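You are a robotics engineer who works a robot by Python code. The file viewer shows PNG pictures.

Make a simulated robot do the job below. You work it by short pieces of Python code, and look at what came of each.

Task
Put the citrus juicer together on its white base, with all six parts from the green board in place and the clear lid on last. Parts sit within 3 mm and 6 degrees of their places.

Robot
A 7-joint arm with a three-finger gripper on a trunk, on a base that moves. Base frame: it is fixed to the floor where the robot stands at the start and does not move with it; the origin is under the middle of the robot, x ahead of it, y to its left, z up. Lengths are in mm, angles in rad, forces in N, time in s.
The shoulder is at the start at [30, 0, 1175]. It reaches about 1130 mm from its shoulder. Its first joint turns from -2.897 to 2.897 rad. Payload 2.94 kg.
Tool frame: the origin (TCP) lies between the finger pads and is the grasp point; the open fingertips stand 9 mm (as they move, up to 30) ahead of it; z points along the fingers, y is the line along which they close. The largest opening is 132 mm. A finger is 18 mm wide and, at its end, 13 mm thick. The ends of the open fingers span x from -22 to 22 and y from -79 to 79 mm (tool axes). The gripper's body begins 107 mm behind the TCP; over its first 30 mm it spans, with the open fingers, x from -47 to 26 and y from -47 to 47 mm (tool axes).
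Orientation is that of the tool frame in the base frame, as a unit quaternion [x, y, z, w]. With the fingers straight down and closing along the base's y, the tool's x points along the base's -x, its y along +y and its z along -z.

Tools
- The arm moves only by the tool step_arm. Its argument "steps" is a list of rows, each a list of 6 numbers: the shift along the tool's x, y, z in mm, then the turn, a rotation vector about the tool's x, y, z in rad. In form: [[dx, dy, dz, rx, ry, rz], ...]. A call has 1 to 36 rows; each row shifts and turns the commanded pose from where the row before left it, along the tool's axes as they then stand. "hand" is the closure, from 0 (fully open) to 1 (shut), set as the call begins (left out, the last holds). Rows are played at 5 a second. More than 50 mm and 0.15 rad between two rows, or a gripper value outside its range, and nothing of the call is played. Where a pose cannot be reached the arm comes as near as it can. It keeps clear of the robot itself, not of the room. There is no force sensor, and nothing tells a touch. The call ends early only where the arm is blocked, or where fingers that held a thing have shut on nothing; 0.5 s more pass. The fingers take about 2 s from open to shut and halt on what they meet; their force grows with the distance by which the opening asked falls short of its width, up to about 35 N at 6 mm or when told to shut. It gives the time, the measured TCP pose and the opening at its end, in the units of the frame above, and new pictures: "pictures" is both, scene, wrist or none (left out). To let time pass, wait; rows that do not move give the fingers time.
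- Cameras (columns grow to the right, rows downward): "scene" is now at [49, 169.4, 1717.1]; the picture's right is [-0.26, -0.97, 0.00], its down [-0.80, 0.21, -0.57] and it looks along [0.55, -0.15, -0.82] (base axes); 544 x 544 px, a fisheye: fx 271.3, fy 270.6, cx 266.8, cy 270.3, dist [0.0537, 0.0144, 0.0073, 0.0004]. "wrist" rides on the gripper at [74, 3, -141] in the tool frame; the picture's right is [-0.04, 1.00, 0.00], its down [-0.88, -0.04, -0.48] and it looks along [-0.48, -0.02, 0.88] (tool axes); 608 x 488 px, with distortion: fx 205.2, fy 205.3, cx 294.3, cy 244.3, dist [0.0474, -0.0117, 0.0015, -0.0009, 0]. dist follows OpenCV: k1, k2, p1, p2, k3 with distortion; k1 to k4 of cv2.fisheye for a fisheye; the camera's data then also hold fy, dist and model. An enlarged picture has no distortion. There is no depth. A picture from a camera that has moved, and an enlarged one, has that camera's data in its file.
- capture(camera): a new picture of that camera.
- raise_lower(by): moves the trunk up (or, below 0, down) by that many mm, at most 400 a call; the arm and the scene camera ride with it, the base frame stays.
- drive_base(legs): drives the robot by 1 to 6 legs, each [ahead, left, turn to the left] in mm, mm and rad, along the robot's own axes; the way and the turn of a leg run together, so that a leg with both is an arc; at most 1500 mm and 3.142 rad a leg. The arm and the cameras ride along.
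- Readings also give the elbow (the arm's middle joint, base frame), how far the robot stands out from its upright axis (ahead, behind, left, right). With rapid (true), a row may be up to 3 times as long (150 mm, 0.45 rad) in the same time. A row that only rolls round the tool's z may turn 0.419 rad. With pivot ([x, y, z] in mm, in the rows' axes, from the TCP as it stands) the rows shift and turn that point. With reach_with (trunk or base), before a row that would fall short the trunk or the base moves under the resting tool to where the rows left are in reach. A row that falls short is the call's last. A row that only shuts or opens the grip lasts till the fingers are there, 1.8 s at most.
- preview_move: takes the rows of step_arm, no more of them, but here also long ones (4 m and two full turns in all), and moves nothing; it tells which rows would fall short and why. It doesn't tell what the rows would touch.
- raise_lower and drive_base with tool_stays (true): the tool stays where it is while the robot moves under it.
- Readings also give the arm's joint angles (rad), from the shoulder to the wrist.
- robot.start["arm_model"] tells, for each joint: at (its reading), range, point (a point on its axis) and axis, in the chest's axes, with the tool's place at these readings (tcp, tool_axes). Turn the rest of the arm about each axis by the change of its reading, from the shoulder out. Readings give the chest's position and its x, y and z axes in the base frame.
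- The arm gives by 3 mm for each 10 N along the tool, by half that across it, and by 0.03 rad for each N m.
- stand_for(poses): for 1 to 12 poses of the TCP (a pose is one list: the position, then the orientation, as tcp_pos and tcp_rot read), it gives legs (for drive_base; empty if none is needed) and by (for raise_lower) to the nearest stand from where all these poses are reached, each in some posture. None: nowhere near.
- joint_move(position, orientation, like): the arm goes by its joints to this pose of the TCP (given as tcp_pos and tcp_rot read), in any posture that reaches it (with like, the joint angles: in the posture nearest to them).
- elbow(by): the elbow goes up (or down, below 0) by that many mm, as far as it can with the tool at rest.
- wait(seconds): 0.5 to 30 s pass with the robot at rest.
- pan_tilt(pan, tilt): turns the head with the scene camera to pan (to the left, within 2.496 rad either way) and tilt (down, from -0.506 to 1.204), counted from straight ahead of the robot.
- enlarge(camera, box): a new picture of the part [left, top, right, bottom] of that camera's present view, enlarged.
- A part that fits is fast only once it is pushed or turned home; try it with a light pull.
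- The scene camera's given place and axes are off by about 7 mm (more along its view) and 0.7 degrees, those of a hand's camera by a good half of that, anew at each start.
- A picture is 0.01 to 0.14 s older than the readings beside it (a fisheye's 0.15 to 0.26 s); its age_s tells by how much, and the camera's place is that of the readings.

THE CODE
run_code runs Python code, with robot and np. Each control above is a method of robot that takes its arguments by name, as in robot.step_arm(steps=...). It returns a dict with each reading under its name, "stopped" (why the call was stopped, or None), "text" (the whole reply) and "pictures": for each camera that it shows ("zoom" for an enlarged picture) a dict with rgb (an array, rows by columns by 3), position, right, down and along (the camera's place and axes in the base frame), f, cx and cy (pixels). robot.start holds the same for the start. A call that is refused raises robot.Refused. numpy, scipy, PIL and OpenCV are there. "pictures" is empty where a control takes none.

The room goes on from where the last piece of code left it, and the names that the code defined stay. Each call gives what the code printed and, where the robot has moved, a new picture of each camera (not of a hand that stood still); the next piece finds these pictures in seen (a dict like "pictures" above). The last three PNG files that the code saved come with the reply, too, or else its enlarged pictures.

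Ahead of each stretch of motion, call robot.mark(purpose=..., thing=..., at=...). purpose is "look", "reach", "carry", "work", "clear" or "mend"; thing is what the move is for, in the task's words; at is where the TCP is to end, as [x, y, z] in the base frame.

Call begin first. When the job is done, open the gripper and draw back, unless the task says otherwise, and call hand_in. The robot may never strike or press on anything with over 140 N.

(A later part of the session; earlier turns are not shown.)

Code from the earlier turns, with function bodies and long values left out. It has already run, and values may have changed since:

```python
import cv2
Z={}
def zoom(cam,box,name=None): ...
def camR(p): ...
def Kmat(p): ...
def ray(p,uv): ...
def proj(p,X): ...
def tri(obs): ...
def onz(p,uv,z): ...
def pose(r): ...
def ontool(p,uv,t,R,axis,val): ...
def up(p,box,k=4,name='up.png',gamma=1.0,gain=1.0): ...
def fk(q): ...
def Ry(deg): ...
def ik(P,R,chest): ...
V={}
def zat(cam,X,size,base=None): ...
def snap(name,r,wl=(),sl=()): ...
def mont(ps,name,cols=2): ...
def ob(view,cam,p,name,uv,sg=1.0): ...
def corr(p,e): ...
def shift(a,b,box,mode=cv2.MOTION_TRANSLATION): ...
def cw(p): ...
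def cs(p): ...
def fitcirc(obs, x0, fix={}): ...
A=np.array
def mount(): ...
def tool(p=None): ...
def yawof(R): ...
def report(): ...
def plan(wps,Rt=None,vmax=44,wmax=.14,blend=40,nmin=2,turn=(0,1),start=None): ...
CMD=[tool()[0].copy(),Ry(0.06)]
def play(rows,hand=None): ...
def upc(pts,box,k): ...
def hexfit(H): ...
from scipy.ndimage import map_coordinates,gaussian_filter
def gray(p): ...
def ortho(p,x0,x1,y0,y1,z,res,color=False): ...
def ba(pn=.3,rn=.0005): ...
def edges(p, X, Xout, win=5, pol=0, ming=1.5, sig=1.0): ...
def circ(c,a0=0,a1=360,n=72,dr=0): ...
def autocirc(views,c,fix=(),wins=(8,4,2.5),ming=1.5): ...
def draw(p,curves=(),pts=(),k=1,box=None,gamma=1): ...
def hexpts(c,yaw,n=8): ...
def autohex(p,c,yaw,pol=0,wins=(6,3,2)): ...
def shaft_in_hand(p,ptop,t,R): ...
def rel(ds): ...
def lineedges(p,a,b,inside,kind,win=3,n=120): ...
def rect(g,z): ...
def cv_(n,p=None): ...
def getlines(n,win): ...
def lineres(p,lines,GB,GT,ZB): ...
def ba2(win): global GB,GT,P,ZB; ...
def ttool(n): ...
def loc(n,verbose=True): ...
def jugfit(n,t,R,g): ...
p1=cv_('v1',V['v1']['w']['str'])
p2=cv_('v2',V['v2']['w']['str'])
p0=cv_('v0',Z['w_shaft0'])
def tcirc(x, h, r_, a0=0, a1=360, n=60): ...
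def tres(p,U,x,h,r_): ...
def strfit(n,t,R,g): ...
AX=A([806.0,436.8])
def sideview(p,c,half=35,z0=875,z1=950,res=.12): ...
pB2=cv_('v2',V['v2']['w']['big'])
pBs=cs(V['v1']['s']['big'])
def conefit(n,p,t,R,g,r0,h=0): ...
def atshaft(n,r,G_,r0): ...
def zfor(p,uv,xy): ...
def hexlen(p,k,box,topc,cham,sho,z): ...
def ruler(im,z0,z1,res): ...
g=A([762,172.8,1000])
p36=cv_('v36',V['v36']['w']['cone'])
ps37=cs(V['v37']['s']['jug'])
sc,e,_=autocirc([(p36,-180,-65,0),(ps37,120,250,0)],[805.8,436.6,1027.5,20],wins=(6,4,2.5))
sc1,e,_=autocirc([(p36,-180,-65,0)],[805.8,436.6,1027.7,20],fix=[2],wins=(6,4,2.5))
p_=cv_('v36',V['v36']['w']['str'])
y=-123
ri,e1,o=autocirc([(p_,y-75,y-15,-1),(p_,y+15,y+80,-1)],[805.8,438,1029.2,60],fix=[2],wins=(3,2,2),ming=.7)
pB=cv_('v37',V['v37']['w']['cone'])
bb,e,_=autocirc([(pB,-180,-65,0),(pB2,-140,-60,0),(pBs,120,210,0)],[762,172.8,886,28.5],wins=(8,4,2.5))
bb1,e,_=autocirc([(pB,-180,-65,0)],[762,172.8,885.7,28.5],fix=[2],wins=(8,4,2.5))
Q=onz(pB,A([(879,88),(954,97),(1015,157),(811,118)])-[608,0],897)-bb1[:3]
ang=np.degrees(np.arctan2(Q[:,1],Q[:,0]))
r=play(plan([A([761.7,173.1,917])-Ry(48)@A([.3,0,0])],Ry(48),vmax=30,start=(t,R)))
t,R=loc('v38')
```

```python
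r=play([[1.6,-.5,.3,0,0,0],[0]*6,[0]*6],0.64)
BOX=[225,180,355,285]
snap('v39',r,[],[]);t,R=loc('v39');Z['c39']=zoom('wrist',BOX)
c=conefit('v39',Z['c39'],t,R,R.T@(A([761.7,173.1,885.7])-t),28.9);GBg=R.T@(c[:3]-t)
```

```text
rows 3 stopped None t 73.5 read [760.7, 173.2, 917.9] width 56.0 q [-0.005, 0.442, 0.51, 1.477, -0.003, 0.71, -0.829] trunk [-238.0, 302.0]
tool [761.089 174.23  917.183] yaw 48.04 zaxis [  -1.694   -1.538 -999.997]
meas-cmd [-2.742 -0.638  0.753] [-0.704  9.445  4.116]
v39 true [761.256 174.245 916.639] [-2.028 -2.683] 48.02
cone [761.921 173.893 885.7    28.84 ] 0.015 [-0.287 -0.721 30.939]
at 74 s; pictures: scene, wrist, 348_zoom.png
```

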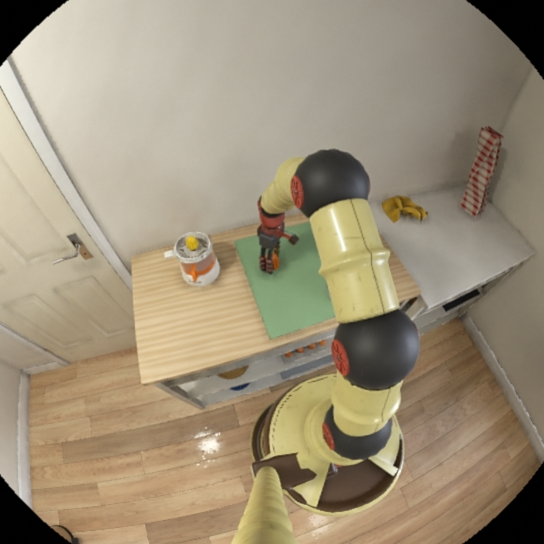

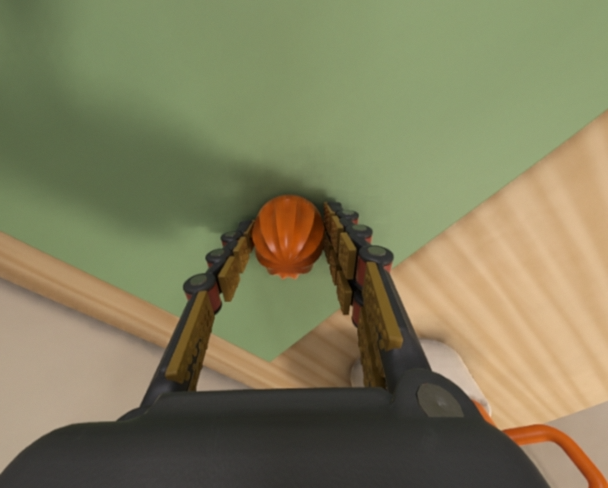

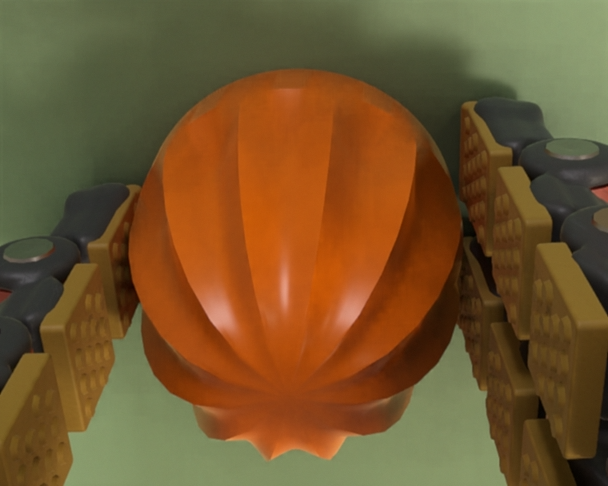

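```python
robot.mark(purpose='carry',thing='large orange cone over the small cone',at=[806,437,1052])
r=play(plan([t+[0,0,210],A([805.8,436.5,1083])-Ry(56.5)@GBg],Ry(56.5),blend=88,turn=(.2,1),start=(t,R)))
t,R,c,ri=atshaft('v40',r,GBg,28.9)
```

```text
rows 12 stopped None t 76.5 read [803.9, 436.0, 1115.6] width 55.4 q [-0.384, 0.513, 0.267, 1.166, 0.0, 1.187, -0.597] trunk [-238.0, 302.0]
tool [ 804.482  434.473 1114.314] yaw 56.20 zaxis [    0.775     0.457 -1000.   ]
meas-cmd [-2.178 -2.282 -0.323] [-1.364  9.01  -1.459]
v40 true [ 804.309  435.105 1114.04 ] [0.969 1.359] 56.19
cone [ 804.535  435.003 1083.102   28.603] 0.028 [ 0.011 -0.243 30.938]
rim [ 805.199  437.475 1029.2     60.253] 0.10 shaft - cone [1.064 1.122]
at 76 s; pictures: scene, wrist, a.png
```

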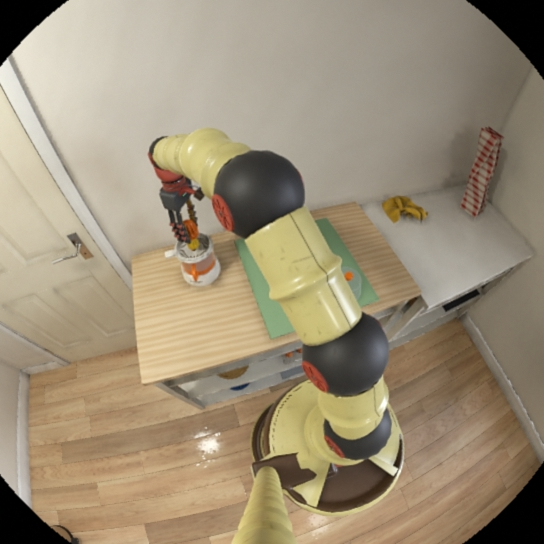

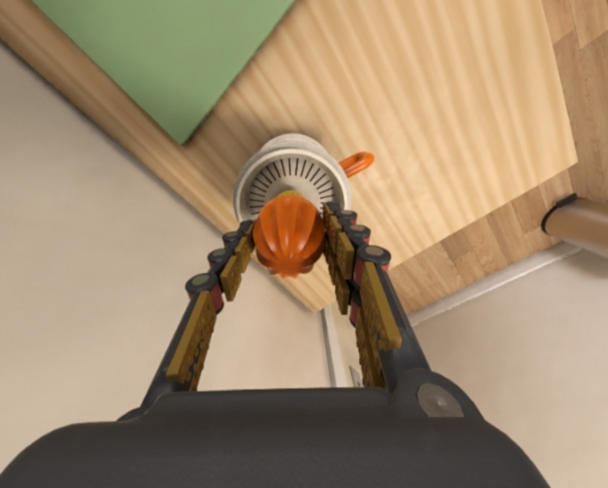

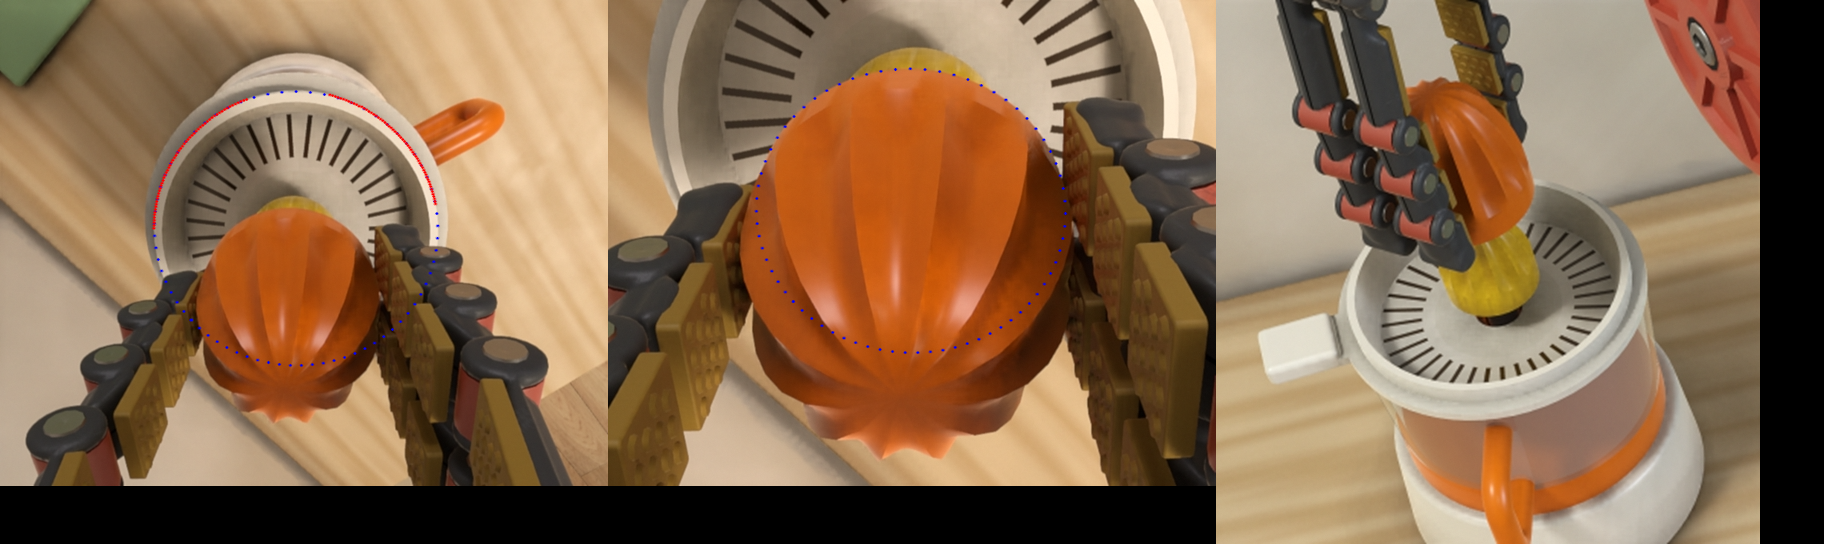

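```python
r=play(rel([(.6,.6,-6),(0,.1,-14),(0,0,-15),(0,0,-11),(0,0,-6)]))
t,R,c,ri=atshaft('v41',r,GBg,28.7)
```

```text
rows 5 stopped None t 77.9 read [804.8, 436.7, 1062.5] width 55.4 q [-0.386, 0.541, 0.309, 1.187, 0.0, 1.098, -0.593] trunk [-238.0, 302.0]
tool [ 806.781  438.094 1061.341] yaw 56.29 zaxis [  -1.412    0.84  -999.999]
meas-cmd [-0.947  0.568 -1.305] [-0.988 11.195  0.08 ]
v41 true [ 806.57   437.787 1061.654] [-1.204  1.358] 56.22
cone [ 806.722  437.711 1030.714   28.637] 0.040 [-0.008 -0.222 30.939]
rim [ 805.598  437.871 1029.2     59.626] 0.14 shaft - cone [-0.724 -1.19 ]
at 78 s; pictures: scene, wrist, a.png
```

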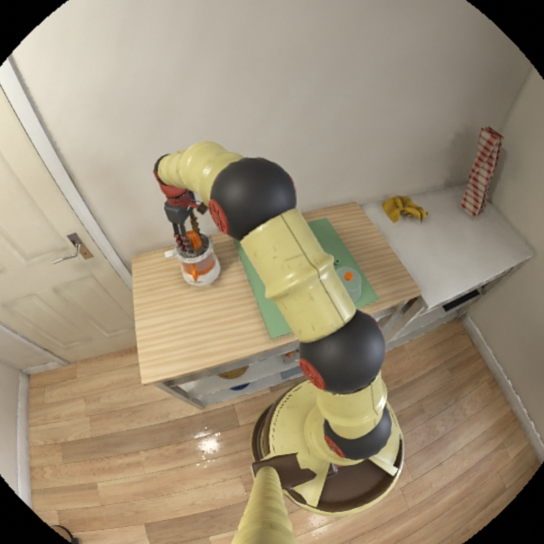

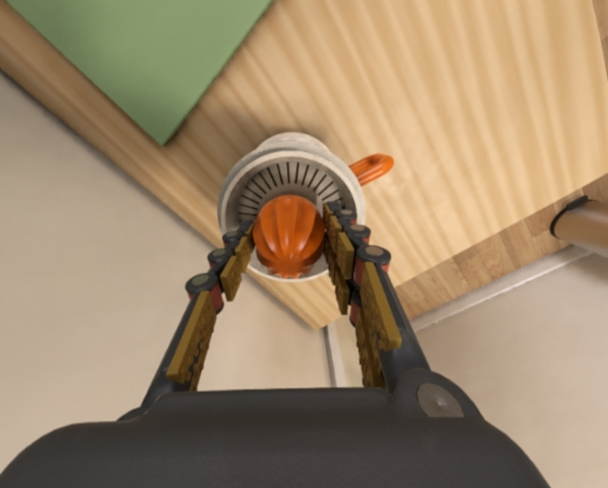

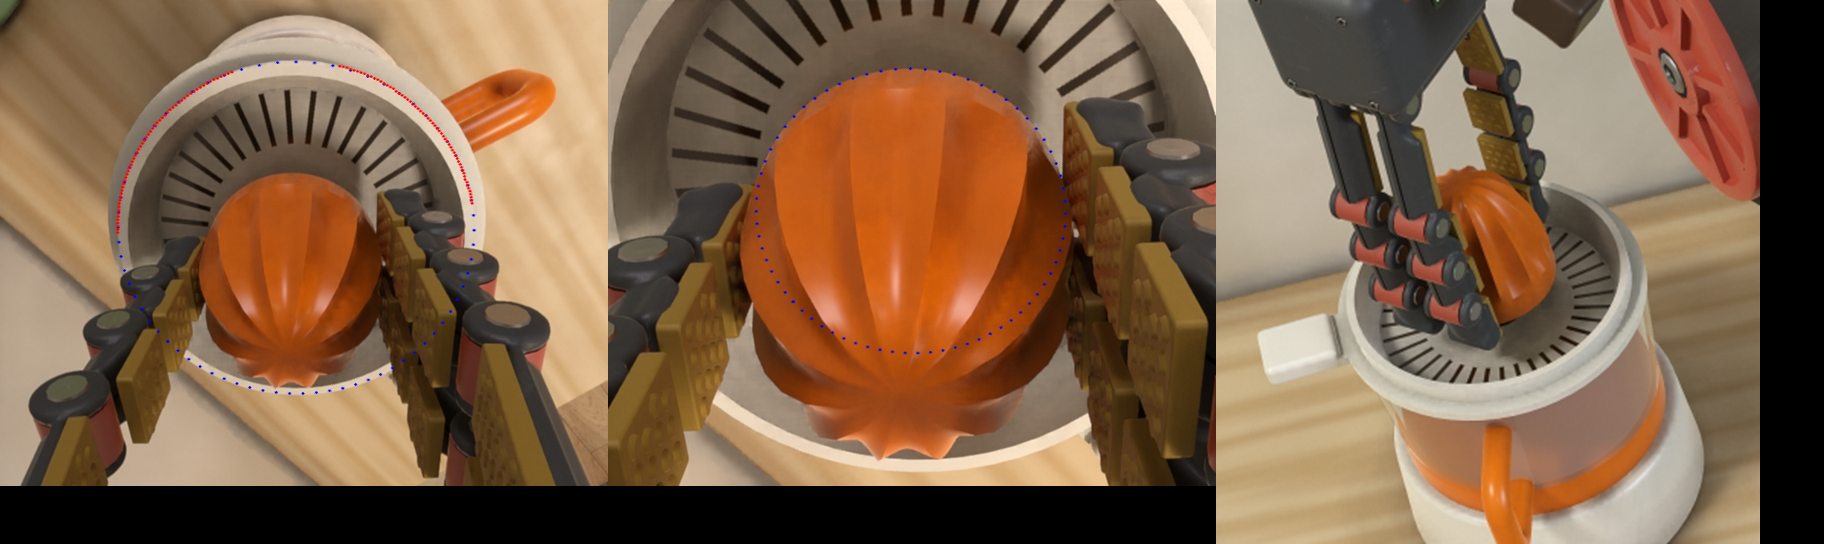

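```python
def zerr(): return tool()[0][2]-CMD[0][2]
r=play(rel([(-.6,-.9,-4),(0,0,-4.5)]))
if zerr()<2: r=play(rel([(0,0,-3.5),(0,0,-3)]))
t,R,c,ri=atshaft('v42',r,GBg,28.7)
```

```text
rows 2 stopped None t 78.7 read [804.4, 436.1, 1059.3] width 55.4 q [-0.386, 0.541, 0.312, 1.19, 0.0, 1.086, -0.593] trunk [-238.0, 302.0]
tool [ 805.426  436.563 1059.709] yaw 56.27 zaxis [   1.626    1.412 -999.998]
meas-cmd [-1.797 -0.072  5.57 ] [-0.416  8.157 -0.19 ]
v42 true [ 804.878  435.994 1058.979] [2.014 1.429] 56.22
cone [ 805.156  436.038 1028.042   28.745] 0.019 [-0.12  -0.18  30.938]
rim [ 805.361  437.418 1029.2     60.181] 0.13 shaft - cone [0.605 0.031]
at 79 s; pictures: scene, wrist, a.png
```

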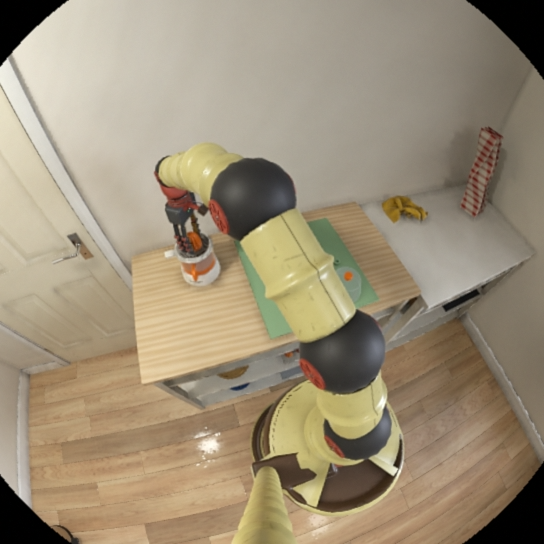

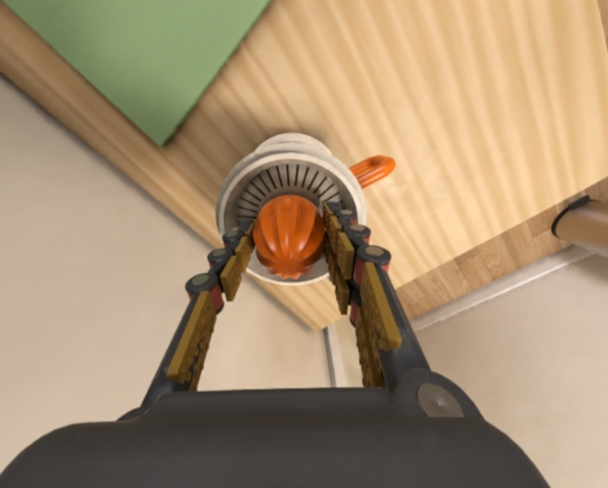

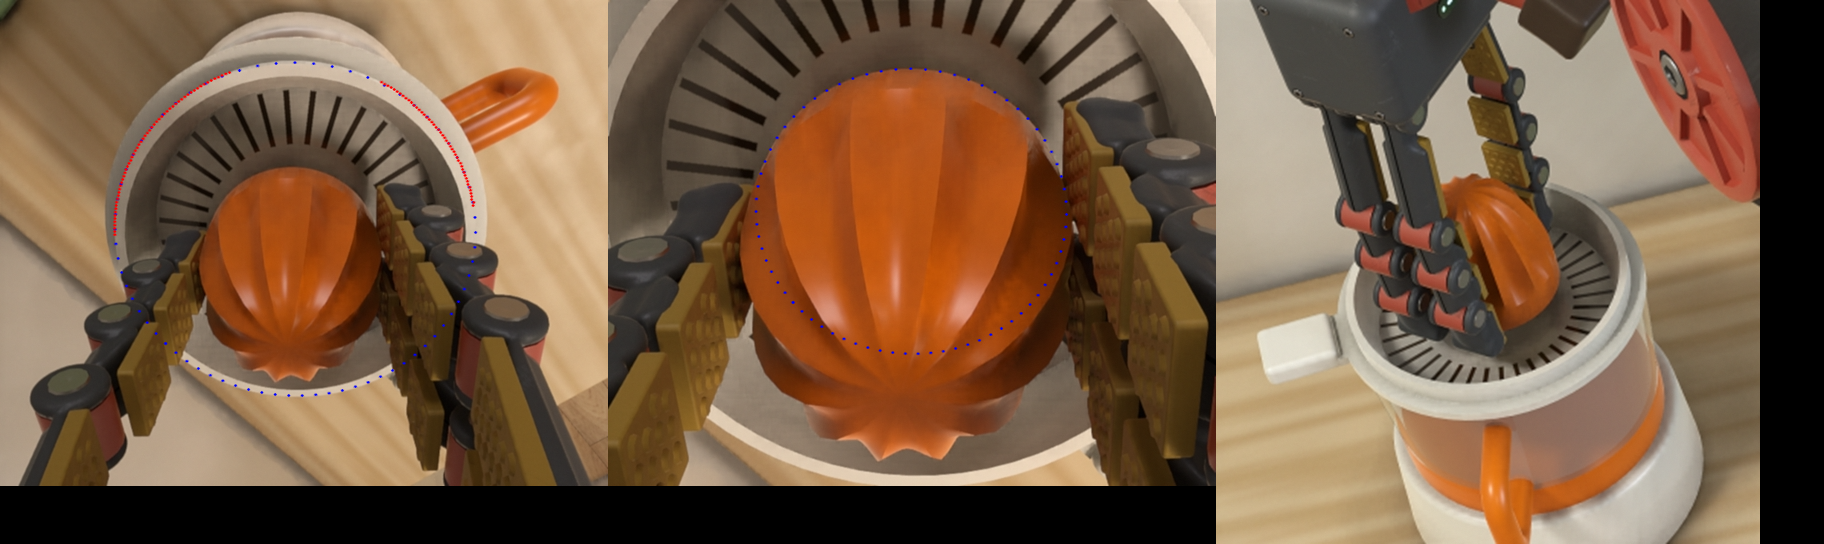

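```python
pL1=cv_('v1',V['v1']['w']['lid']);pLs=cs(V['v1']['s']['lid']);pLs0=cs(V['v0']['s']['lid']);pL0=cv_('v0',Z['w_board0'])
LC=[590.7,-44.4]
ims=[ruler(sideview(p_,LC,75,800,1050,.28),800,1050,.28) for p_ in (pLs,pLs0,cv_('v3'))]
mont(ims,'a.png',3)
lt,e,o=autocirc([(pL1,100,260,-1),(pLs,100,200,-1),(cv_('v24'),-30,150,-1),(cv_('v25'),-10,90,-1),(cv_('v3'),-110,60,-1),(cv_('v2'),-110,60,-1)],[*LC,956,49.5],wins=(8,5,3,2),ming=.5);print('lid top',lt,e)
lb,e,o=autocirc([(pL1,100,260,-1),(pLs,80,200,-1),(cv_('v24'),-30,150,-1),(cv_('v25'),-10,70,-1),(cv_('v3'),-110,0,-1),(cv_('v2'),-110,0,-1)],[*LC,886,65],wins=(8,5,3,2),ming=.5);print('lid bottom',lb,e)
mont([draw(p_,[circ(lt),circ(lb)]) for p_ in (pL1,pLs,cv_('v24'),cv_('v25'))],'b.png')
ims=[ruler(sideview(p_,[761.75,173.1],35,840,960,.14),840,960,.14) for p_ in (pB2,cv_('v9',V['v9']['w']['big']),pBs)]
mont(ims,'c.png',3)
```

```text
lid top [591.059 -44.747 953.414  49.574] 0.4397684084304775
lid bottom [590.998 -43.76  892.207  66.538] 0.4892405684043756
at 79 s; pictures: a.png, b.png, c.png
```

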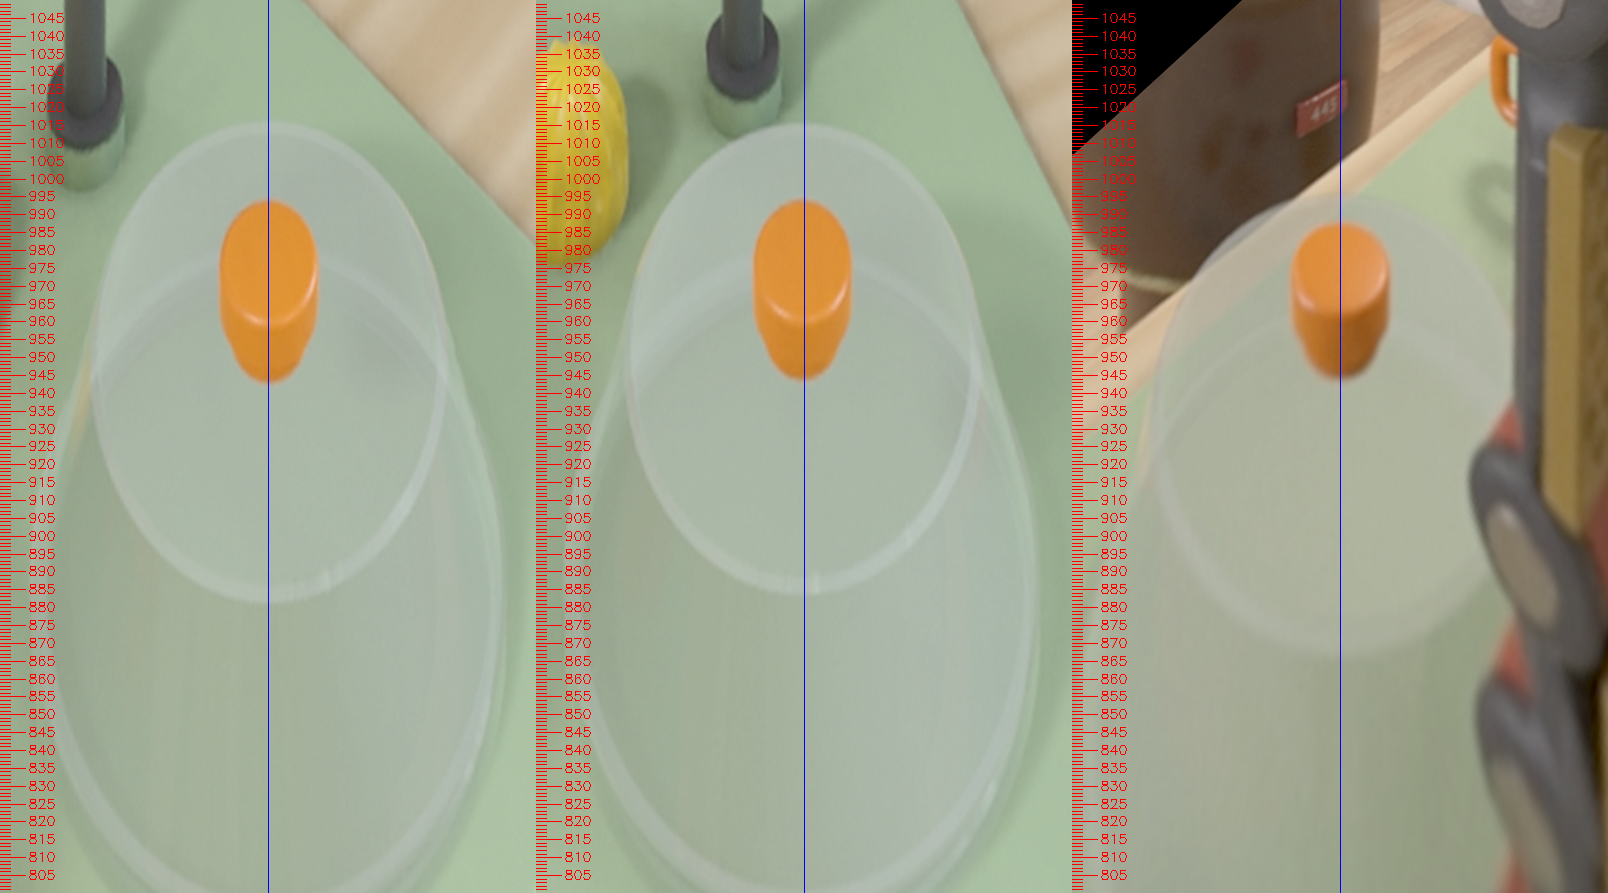

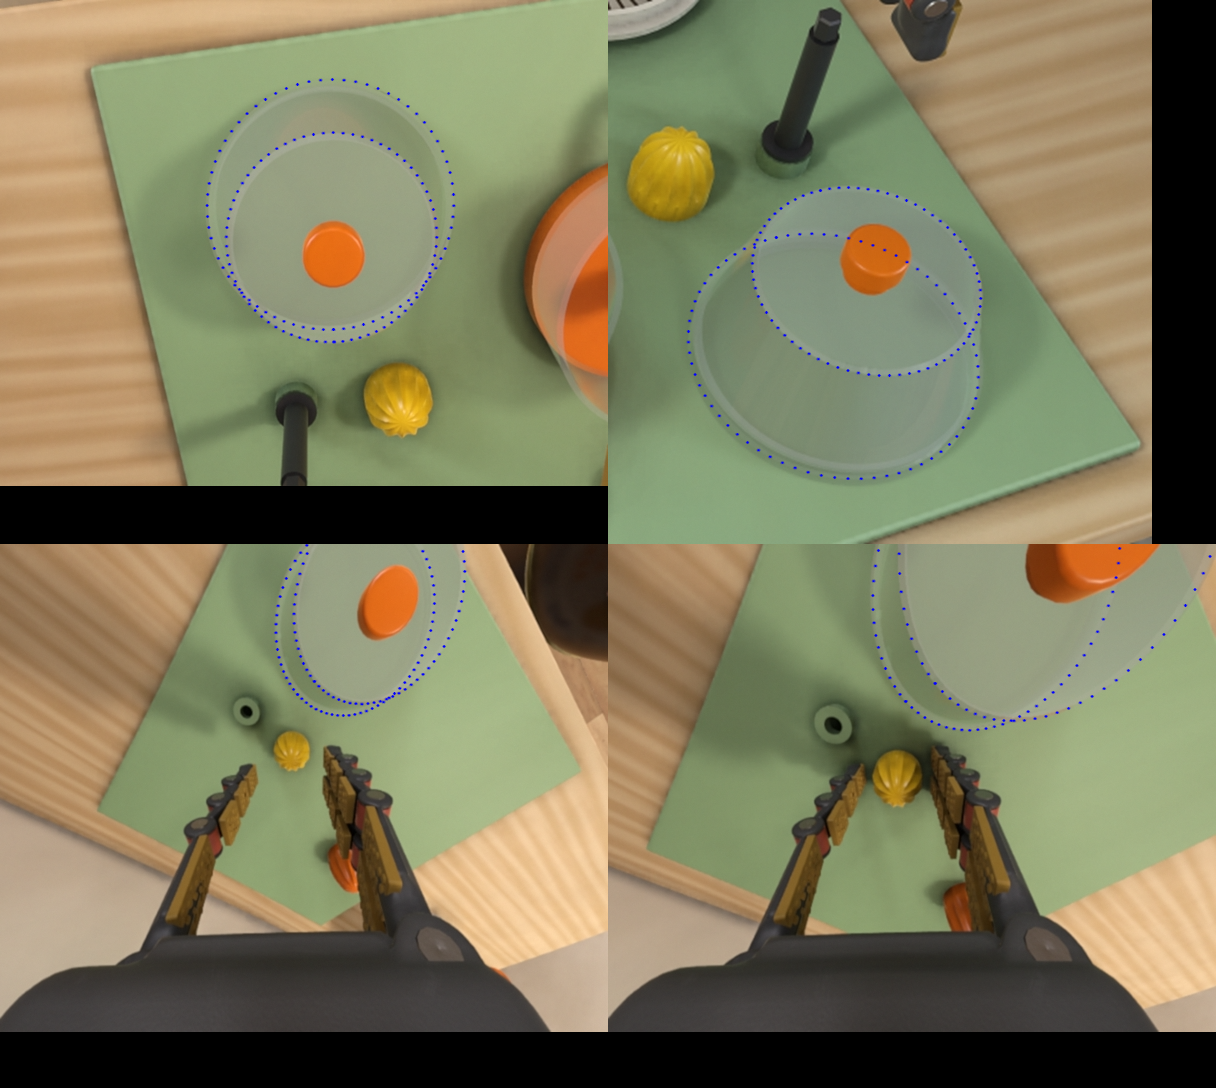

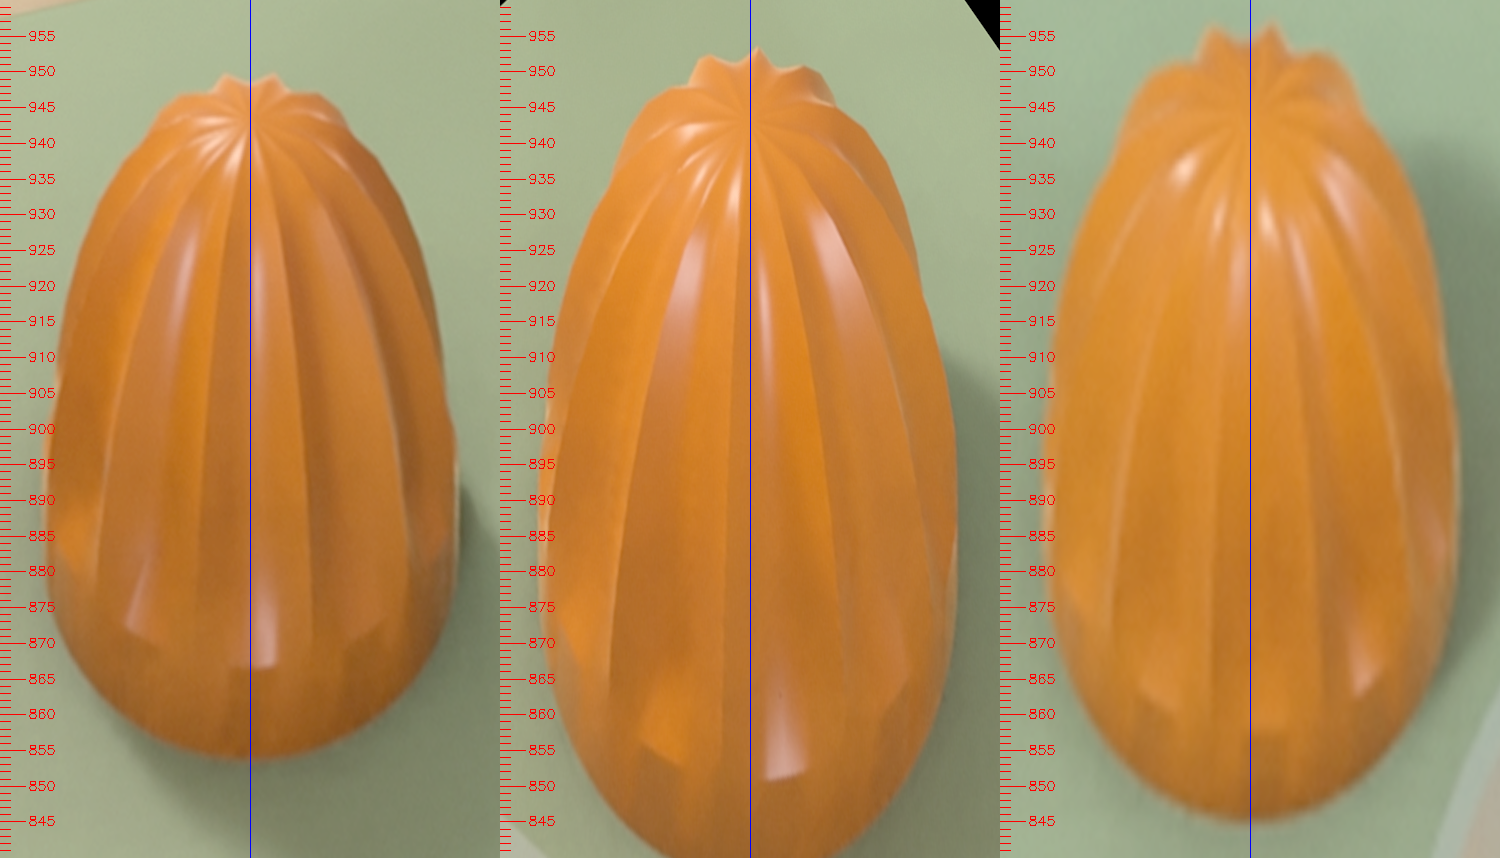

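```python
def enh(im,lo=None,hi=None):
    g=gaussian_filter(im[...,2].astype(float),1.0);lo=np.percentile(g,8) if lo is None else lo;hi=np.percentile(g,99.5) if hi is None else hi
    g=np.clip((g-lo)/(hi-lo),0,1)*255;return np.repeat(g[...,None],3,2).astype(np.uint8)
mont([enh(draw(pLs,k=2,box=(70,170,390,490))),enh(draw(V['v25']['s']['cone'],k=2.5,box=(288,288,544,544))),enh(draw(pL1,k=2.2,box=(185,60,475,350))),enh(draw(V['v24']['w']['wide'],k=2,box=(250,0,570,200)))],'a.png')
mont([enh(draw(V['v18']['wrist'],k=3.5,box=(470,80,608,260))),enh(draw(V['v10']['wrist'],k=2.5,box=(220,0,480,100))),enh(draw(V['v3']['wrist'],k=3.5,box=(320,145,500,300))),enh(draw(Z['w_board0'],k=3.5,box=(100,140,250,300)))],'b.png')
mont([enh(V['v3']['w']['knob']['rgb']),enh(V['v2']['w']['knob']['rgb']),enh(V['v2']['w']['shaft']['rgb']),enh(V['v1']['w']['NR']['rgb'])],'c.png')
```

```text
at 79 s; pictures: a.png, b.png, c.png
```

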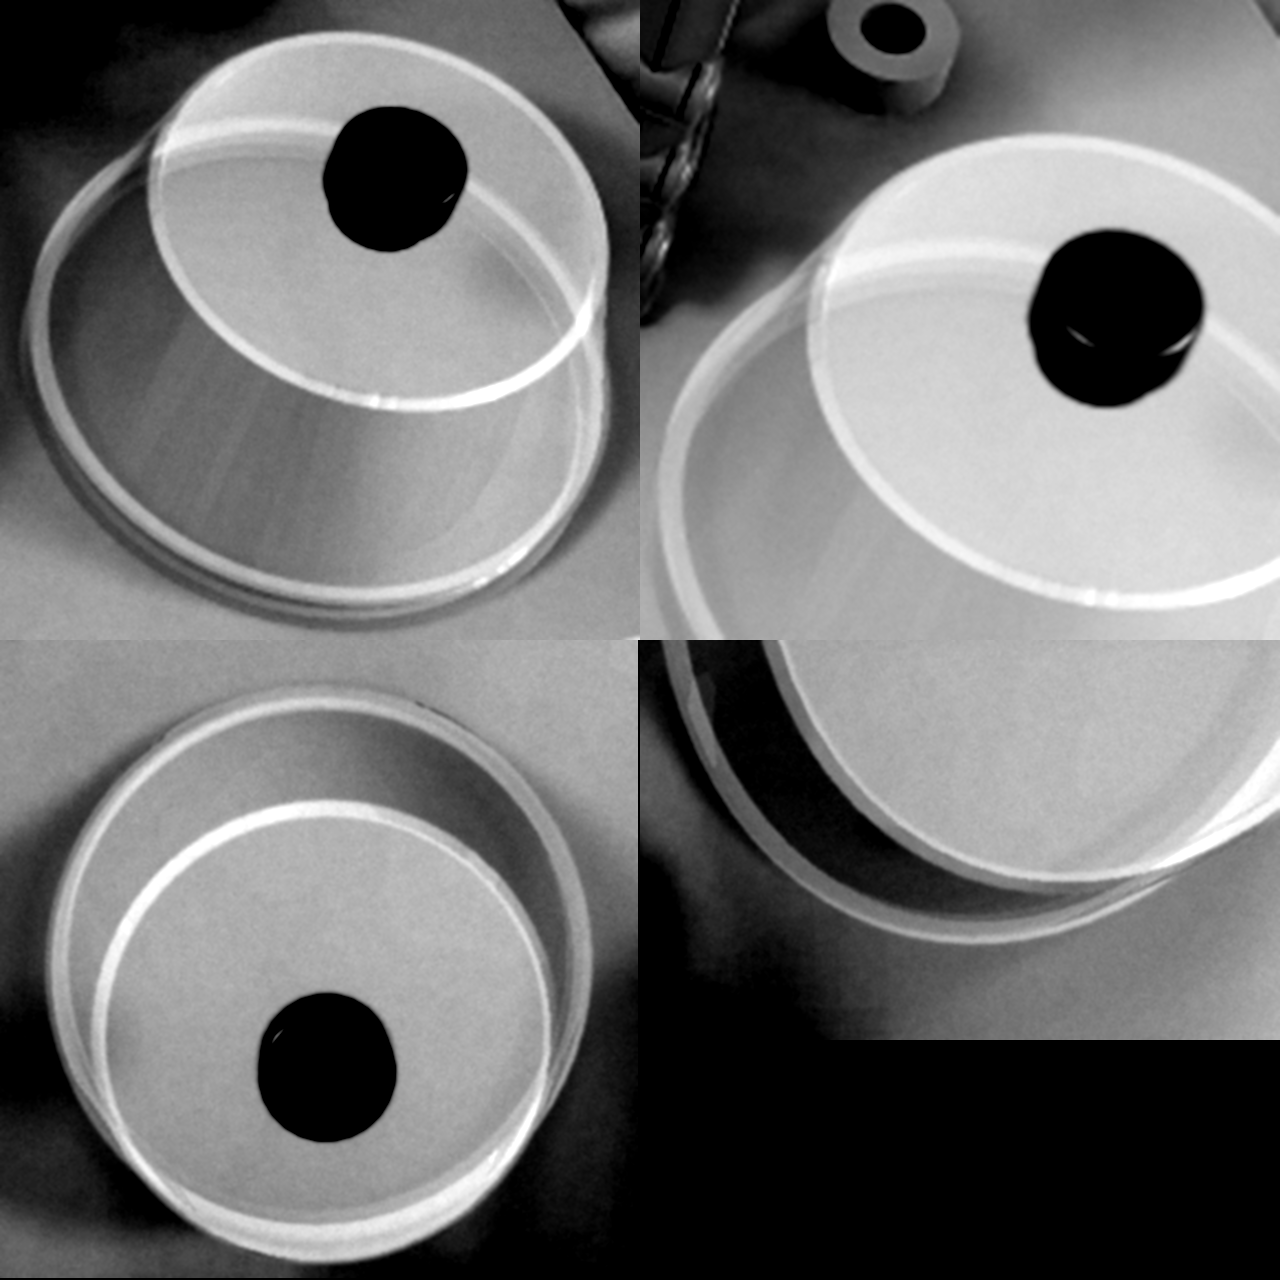

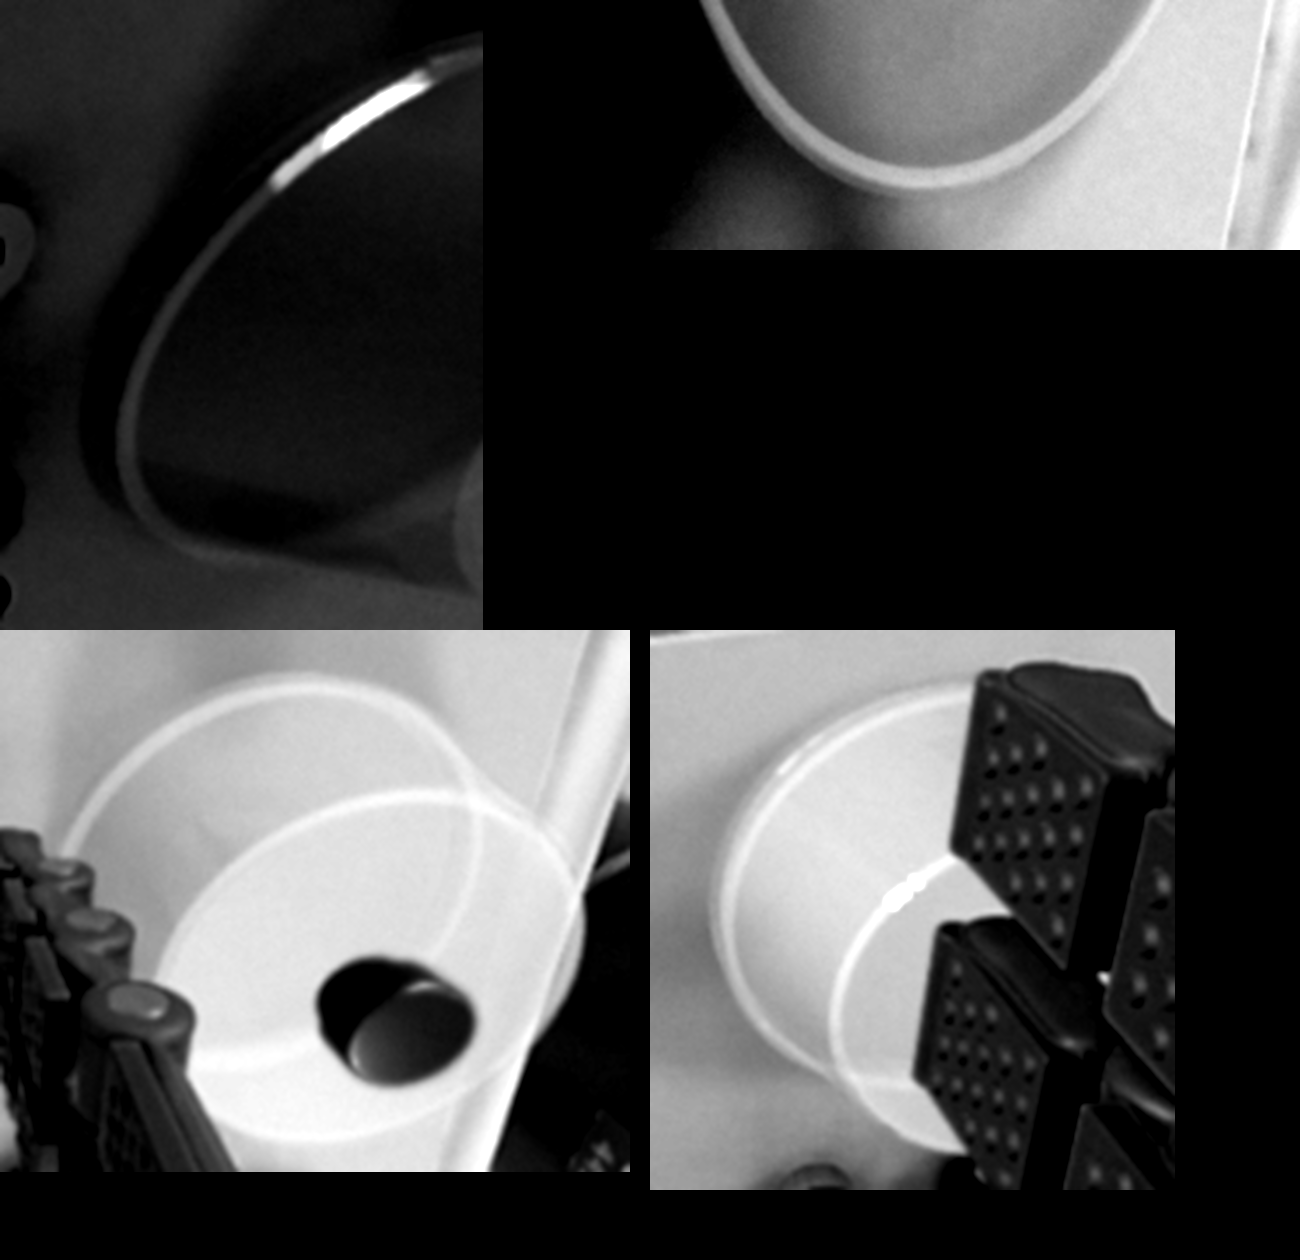

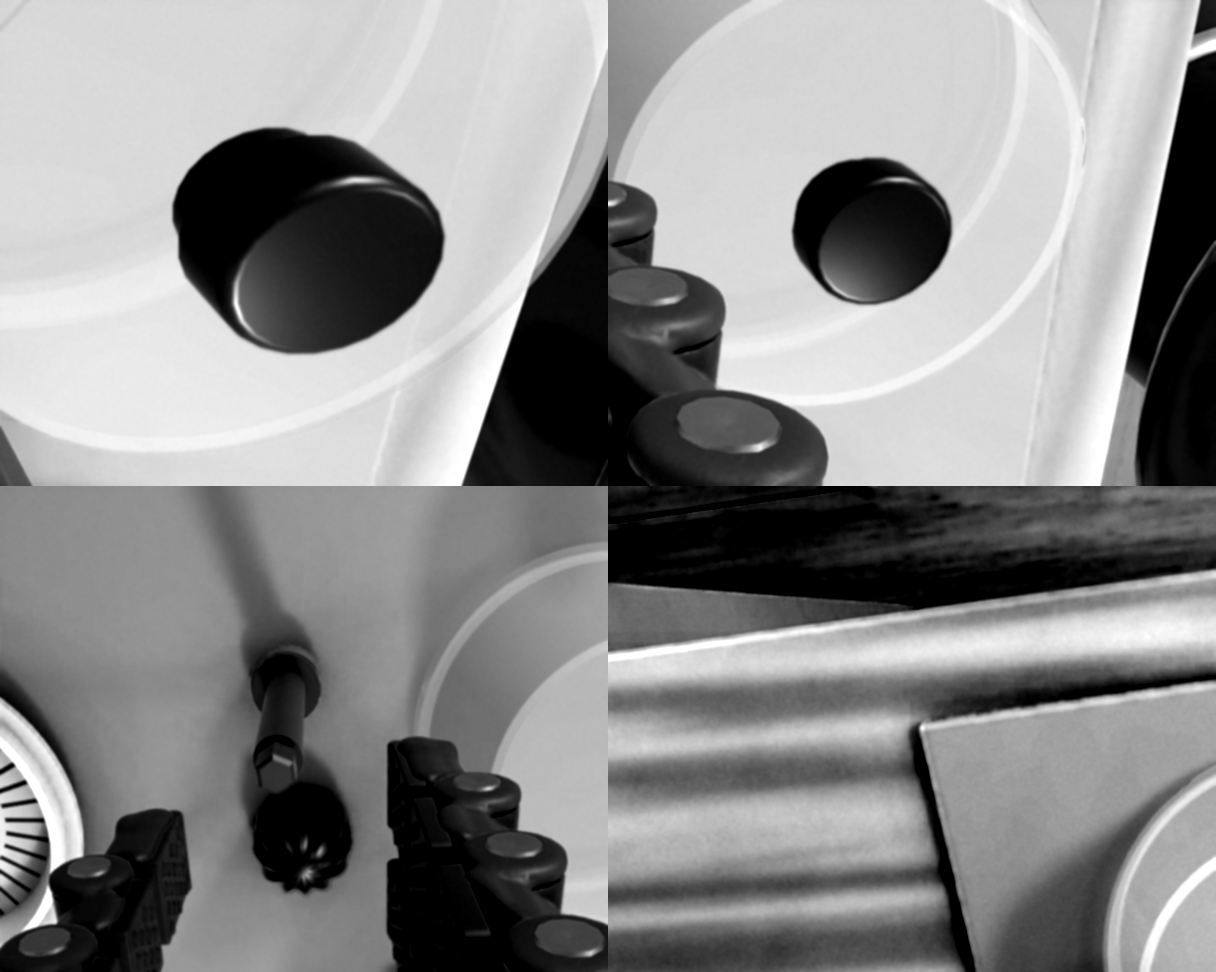

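```python
def tomo(views,c,rs,zs):
    acc=np.zeros((len(zs),len(rs)));a=np.radians(np.arange(0,360,2.));Rr,Zz,Aa=np.meshgrid(rs,zs,a)
    X=np.c_[(c[0]+Rr*np.cos(Aa)).ravel(),(c[1]+Rr*np.sin(Aa)).ravel(),Zz.ravel()]
    for p_ in views:
        g=gaussian_filter(p_['rgb'].astype(float)@[.4,0,.6],1.0);gy,gx=np.gradient(g)
        uv=proj(p_,X).reshape(*Rr.shape,2);tg=np.roll(uv,-1,2)-np.roll(uv,1,2);tg/=np.linalg.norm(tg,axis=3,keepdims=True)
        co=[uv[...,1].ravel(),uv[...,0].ravel()]
        d=map_coordinates(gx,co,order=1).reshape(Rr.shape)*tg[...,1]-map_coordinates(gy,co,order=1).reshape(Rr.shape)*tg[...,0]
        d=gaussian_filter(np.clip(d,-2,2),(0,0,3),mode='wrap');acc+=np.sqrt(np.abs(d)).mean(2)
    return acc
LV=[pL1,pLs,pLs0,pL0,cv_('v24',V['v24']['w']['wide']),cv_('v3',V['v3']['w']['knob']),cv_('v2',V['v2']['w']['knob']),cv_('v2',V['v2']['w']['shaft']),cs(V['v25']['s']['cone']),cv_('v3',V['v3']['w']['shaft'])]
from scipy.ndimage import maximum_filter
ims=[]
for rs,zs in ((np.arange(54,70,.2),np.arange(904,880,-.2)),(np.arange(40,56,.2),np.arange(966,942,-.2))):
    T=tomo(LV,LC,rs,zs);m=(T==maximum_filter(T,7));idx=np.argwhere(m);idx=idx[np.argsort(-T[m])][:8]
    print([(round(rs[j],1),round(zs[i],1),round(T[i,j],2)) for i,j in idx])
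    im=cv2.resize(((T-T.min())/(T.max()-T.min()))**2*255,None,fx=6,fy=6,interpolation=cv2.INTER_CUBIC).clip(0,255).astype(np.uint8);ims.append(np.repeat(im[...,None],3,2))
SV=[p0,p1,p2,cs(V['v1']['s']['str']),cv_('v18',V['v18']['w']['str']),cs(Z['str0'])]
rs,zs=np.arange(54,70,.2),np.arange(916,892,-.2)
T=tomo(SV,[857.1,-19.5],rs,zs);m=(T==maximum_filter(T,7));idx=np.argwhere(m);idx=idx[np.argsort(-T[m])][:8]
print([(round(rs[j],1),round(zs[i],1),round(T[i,j],2)) for i,j in idx])
im=cv2.resize(((T-T.min())/(T.max()-T.min()))**2*255,None,fx=6,fy=6,interpolation=cv2.INTER_CUBIC).clip(0,255).astype(np.uint8);ims.append(np.repeat(im[...,None],3,2))
mont(ims,'a.png',3)
```

```text
[(np.float64(61.6), np.float64(897.8), np.float64(7.58)), (np.float64(66.0), np.float64(897.4), np.float64(7.0)), (np.float64(66.0), np.float64(896.4), np.float64(6.96)), (np.float64(66.6), np.float64(885.4), np.float64(6.53)), (np.float64(64.8), np.float64(892.6), np.float64(6.52)), (np.float64(63.4), np.float64(901.6), np.float64(6.33)), (np.float64(64.8), np.float64(888.8), np.float64(6.29)), (np.float64(62.6), np.float64(885.0), np.float64(6.22))]
[(np.float64(49.8), np.float64(954.4), np.float64(8.83)), (np.float64(47.8), np.float64(957.2), np.float64(8.08)), (np.float64(49.2), np.float64(952.0), np.float64(8.03)), (np.float64(46.8), np.float64(954.4), np.float64(7.65)), (np.float64(52.4), np.float64(947.2), np.float64(5.06)), (np.float64(54.4), np.float64(962.4), np.float64(4.62)), (np.float64(42.8), np.float64(942.4), np.float64(4.52)), (np.float64(45.2), np.float64(942.2), np.float64(4.48))]
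[(np.float64(60.6), np.float64(909.6), np.float64(8.37)), (np.float64(56.8), np.float64(910.2), np.float64(7.92)), (np.float64(67.0), np.float64(900.6), np.float64(7.86)), (np.float64(62.6), np.float64(907.8), np.float64(7.79)), (np.float64(64.6), np.float64(904.8), np.float64(7.76)), (np.float64(54.0), np.float64(892.2), np.float64(7.6)), (np.float64(59.2), np.float64(912.4), np.float64(7.57)), (np.float64(59.2), np.float64(907.4), np.float64(7.01))]
at 79 s; pictures: a.png
```

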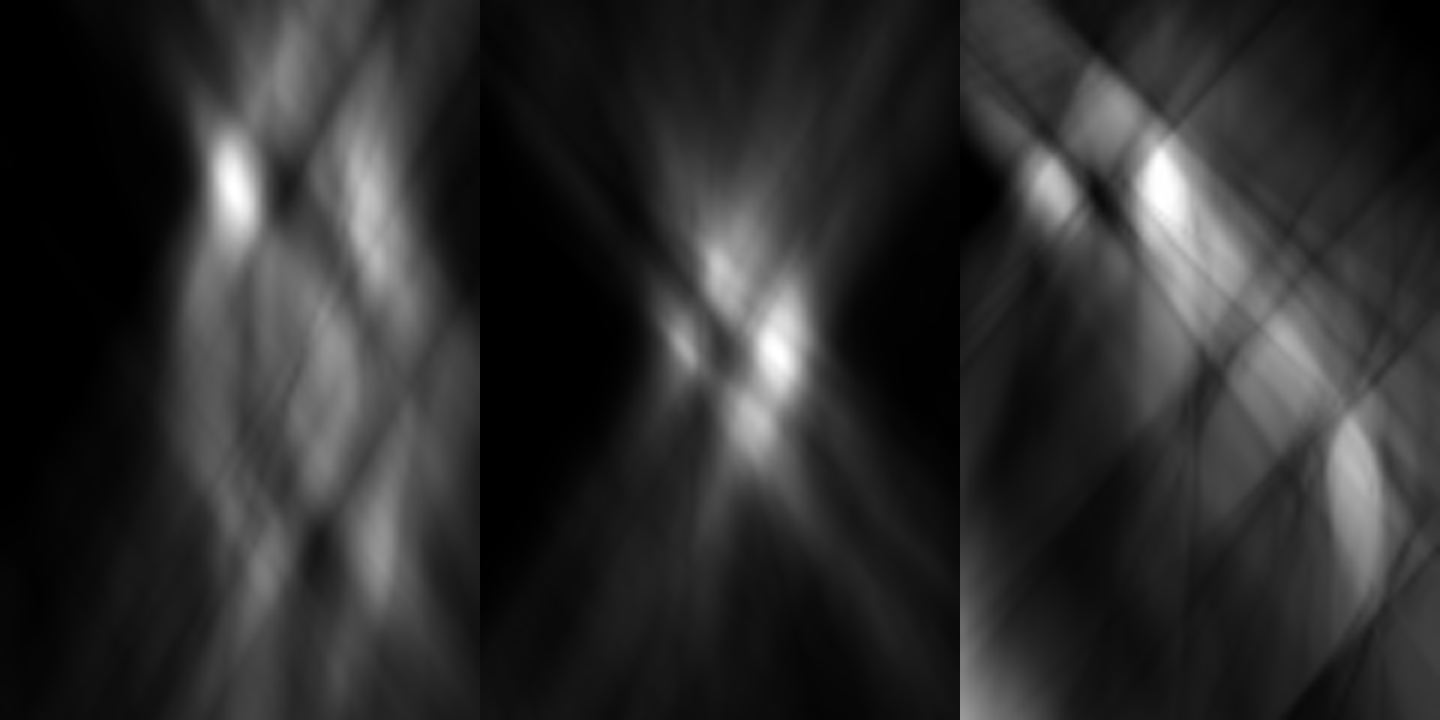

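```python
robot.mark(purpose='clear',thing='large orange cone',at=[806,437,1140])
t,R=tool()
r=play(np.r_[rel([(.4,0,3.5),(0,0,0),(0,0,0)]),plan([t+[0,0,80]],vmax=32)],0.485)
snap('v43',r,[('str',(*AX,1025),220),('cone',(*AX,1055),110)],[('jug',(795,432,1030),45)]);t,R=loc('v43')
c=conefit('v43',V['v43']['w']['cone'],t,R,R.T@(A([805.8,436.5,1028])-t),28.7)
robot.mark(purpose='reach',thing='clear lid on the green board',at=[591,-44,989])
g=A([590.8,-44.4,1040])
r=play(plan([g+[12,28,90],g],Ry(56),blend=110,turn=(.1,.9),start=(t,R)),0.63)
snap('v44',r,[('lid',(*LC,930),230),('knob',(*LC,970),100)],[('jug',(795,432,1010),45),('lid',(582,-50,960),60)]);t,R=loc('v44')
mont([V['v43']['w']['str'],V['v44']['w']['lid'],V['v44']['s']['jug'],V['v44']['s']['lid']],'a.png')
```

```text
rows 7 stopped None t 80.3 read [804.3, 436.5, 1138.8] width 68.1 q [-0.386, 0.504, 0.25, 1.148, 0.0, 1.23, -0.595] trunk [-238.0, 302.0]
tool [ 803.583  436.514 1137.528] yaw 56.32 zaxis [    0.225    -0.586 -1000.   ]
meas-cmd [-3.358 -0.086 -0.112] [-2.418  9.558  0.555]
v43 true [ 804.03   436.156 1137.313] [2.751 0.352] 56.16
cone [ 805.156  436.748 1028.      28.662] 0.053 [ -0.919  -0.378 109.316]
rows 16 stopped None t 84.6 read [595.6, -45.7, 1038.7] width 48.8 q [0.456, 0.037, 0.524, 1.778, 0.003, 0.796, -1.438] trunk [-238.0, 302.0]
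tool [ 595.272  -44.962 1038.608] yaw 56.28 zaxis [    0.586     0.481 -1000.   ]
meas-cmd [-0.159 -0.697  0.478] [-1.     6.444  2.795]
v44 true [ 594.774  -45.17  1038.268] [-0.894 -0.317] 56.21
at 85 s; pictures: scene, wrist, a.png
```

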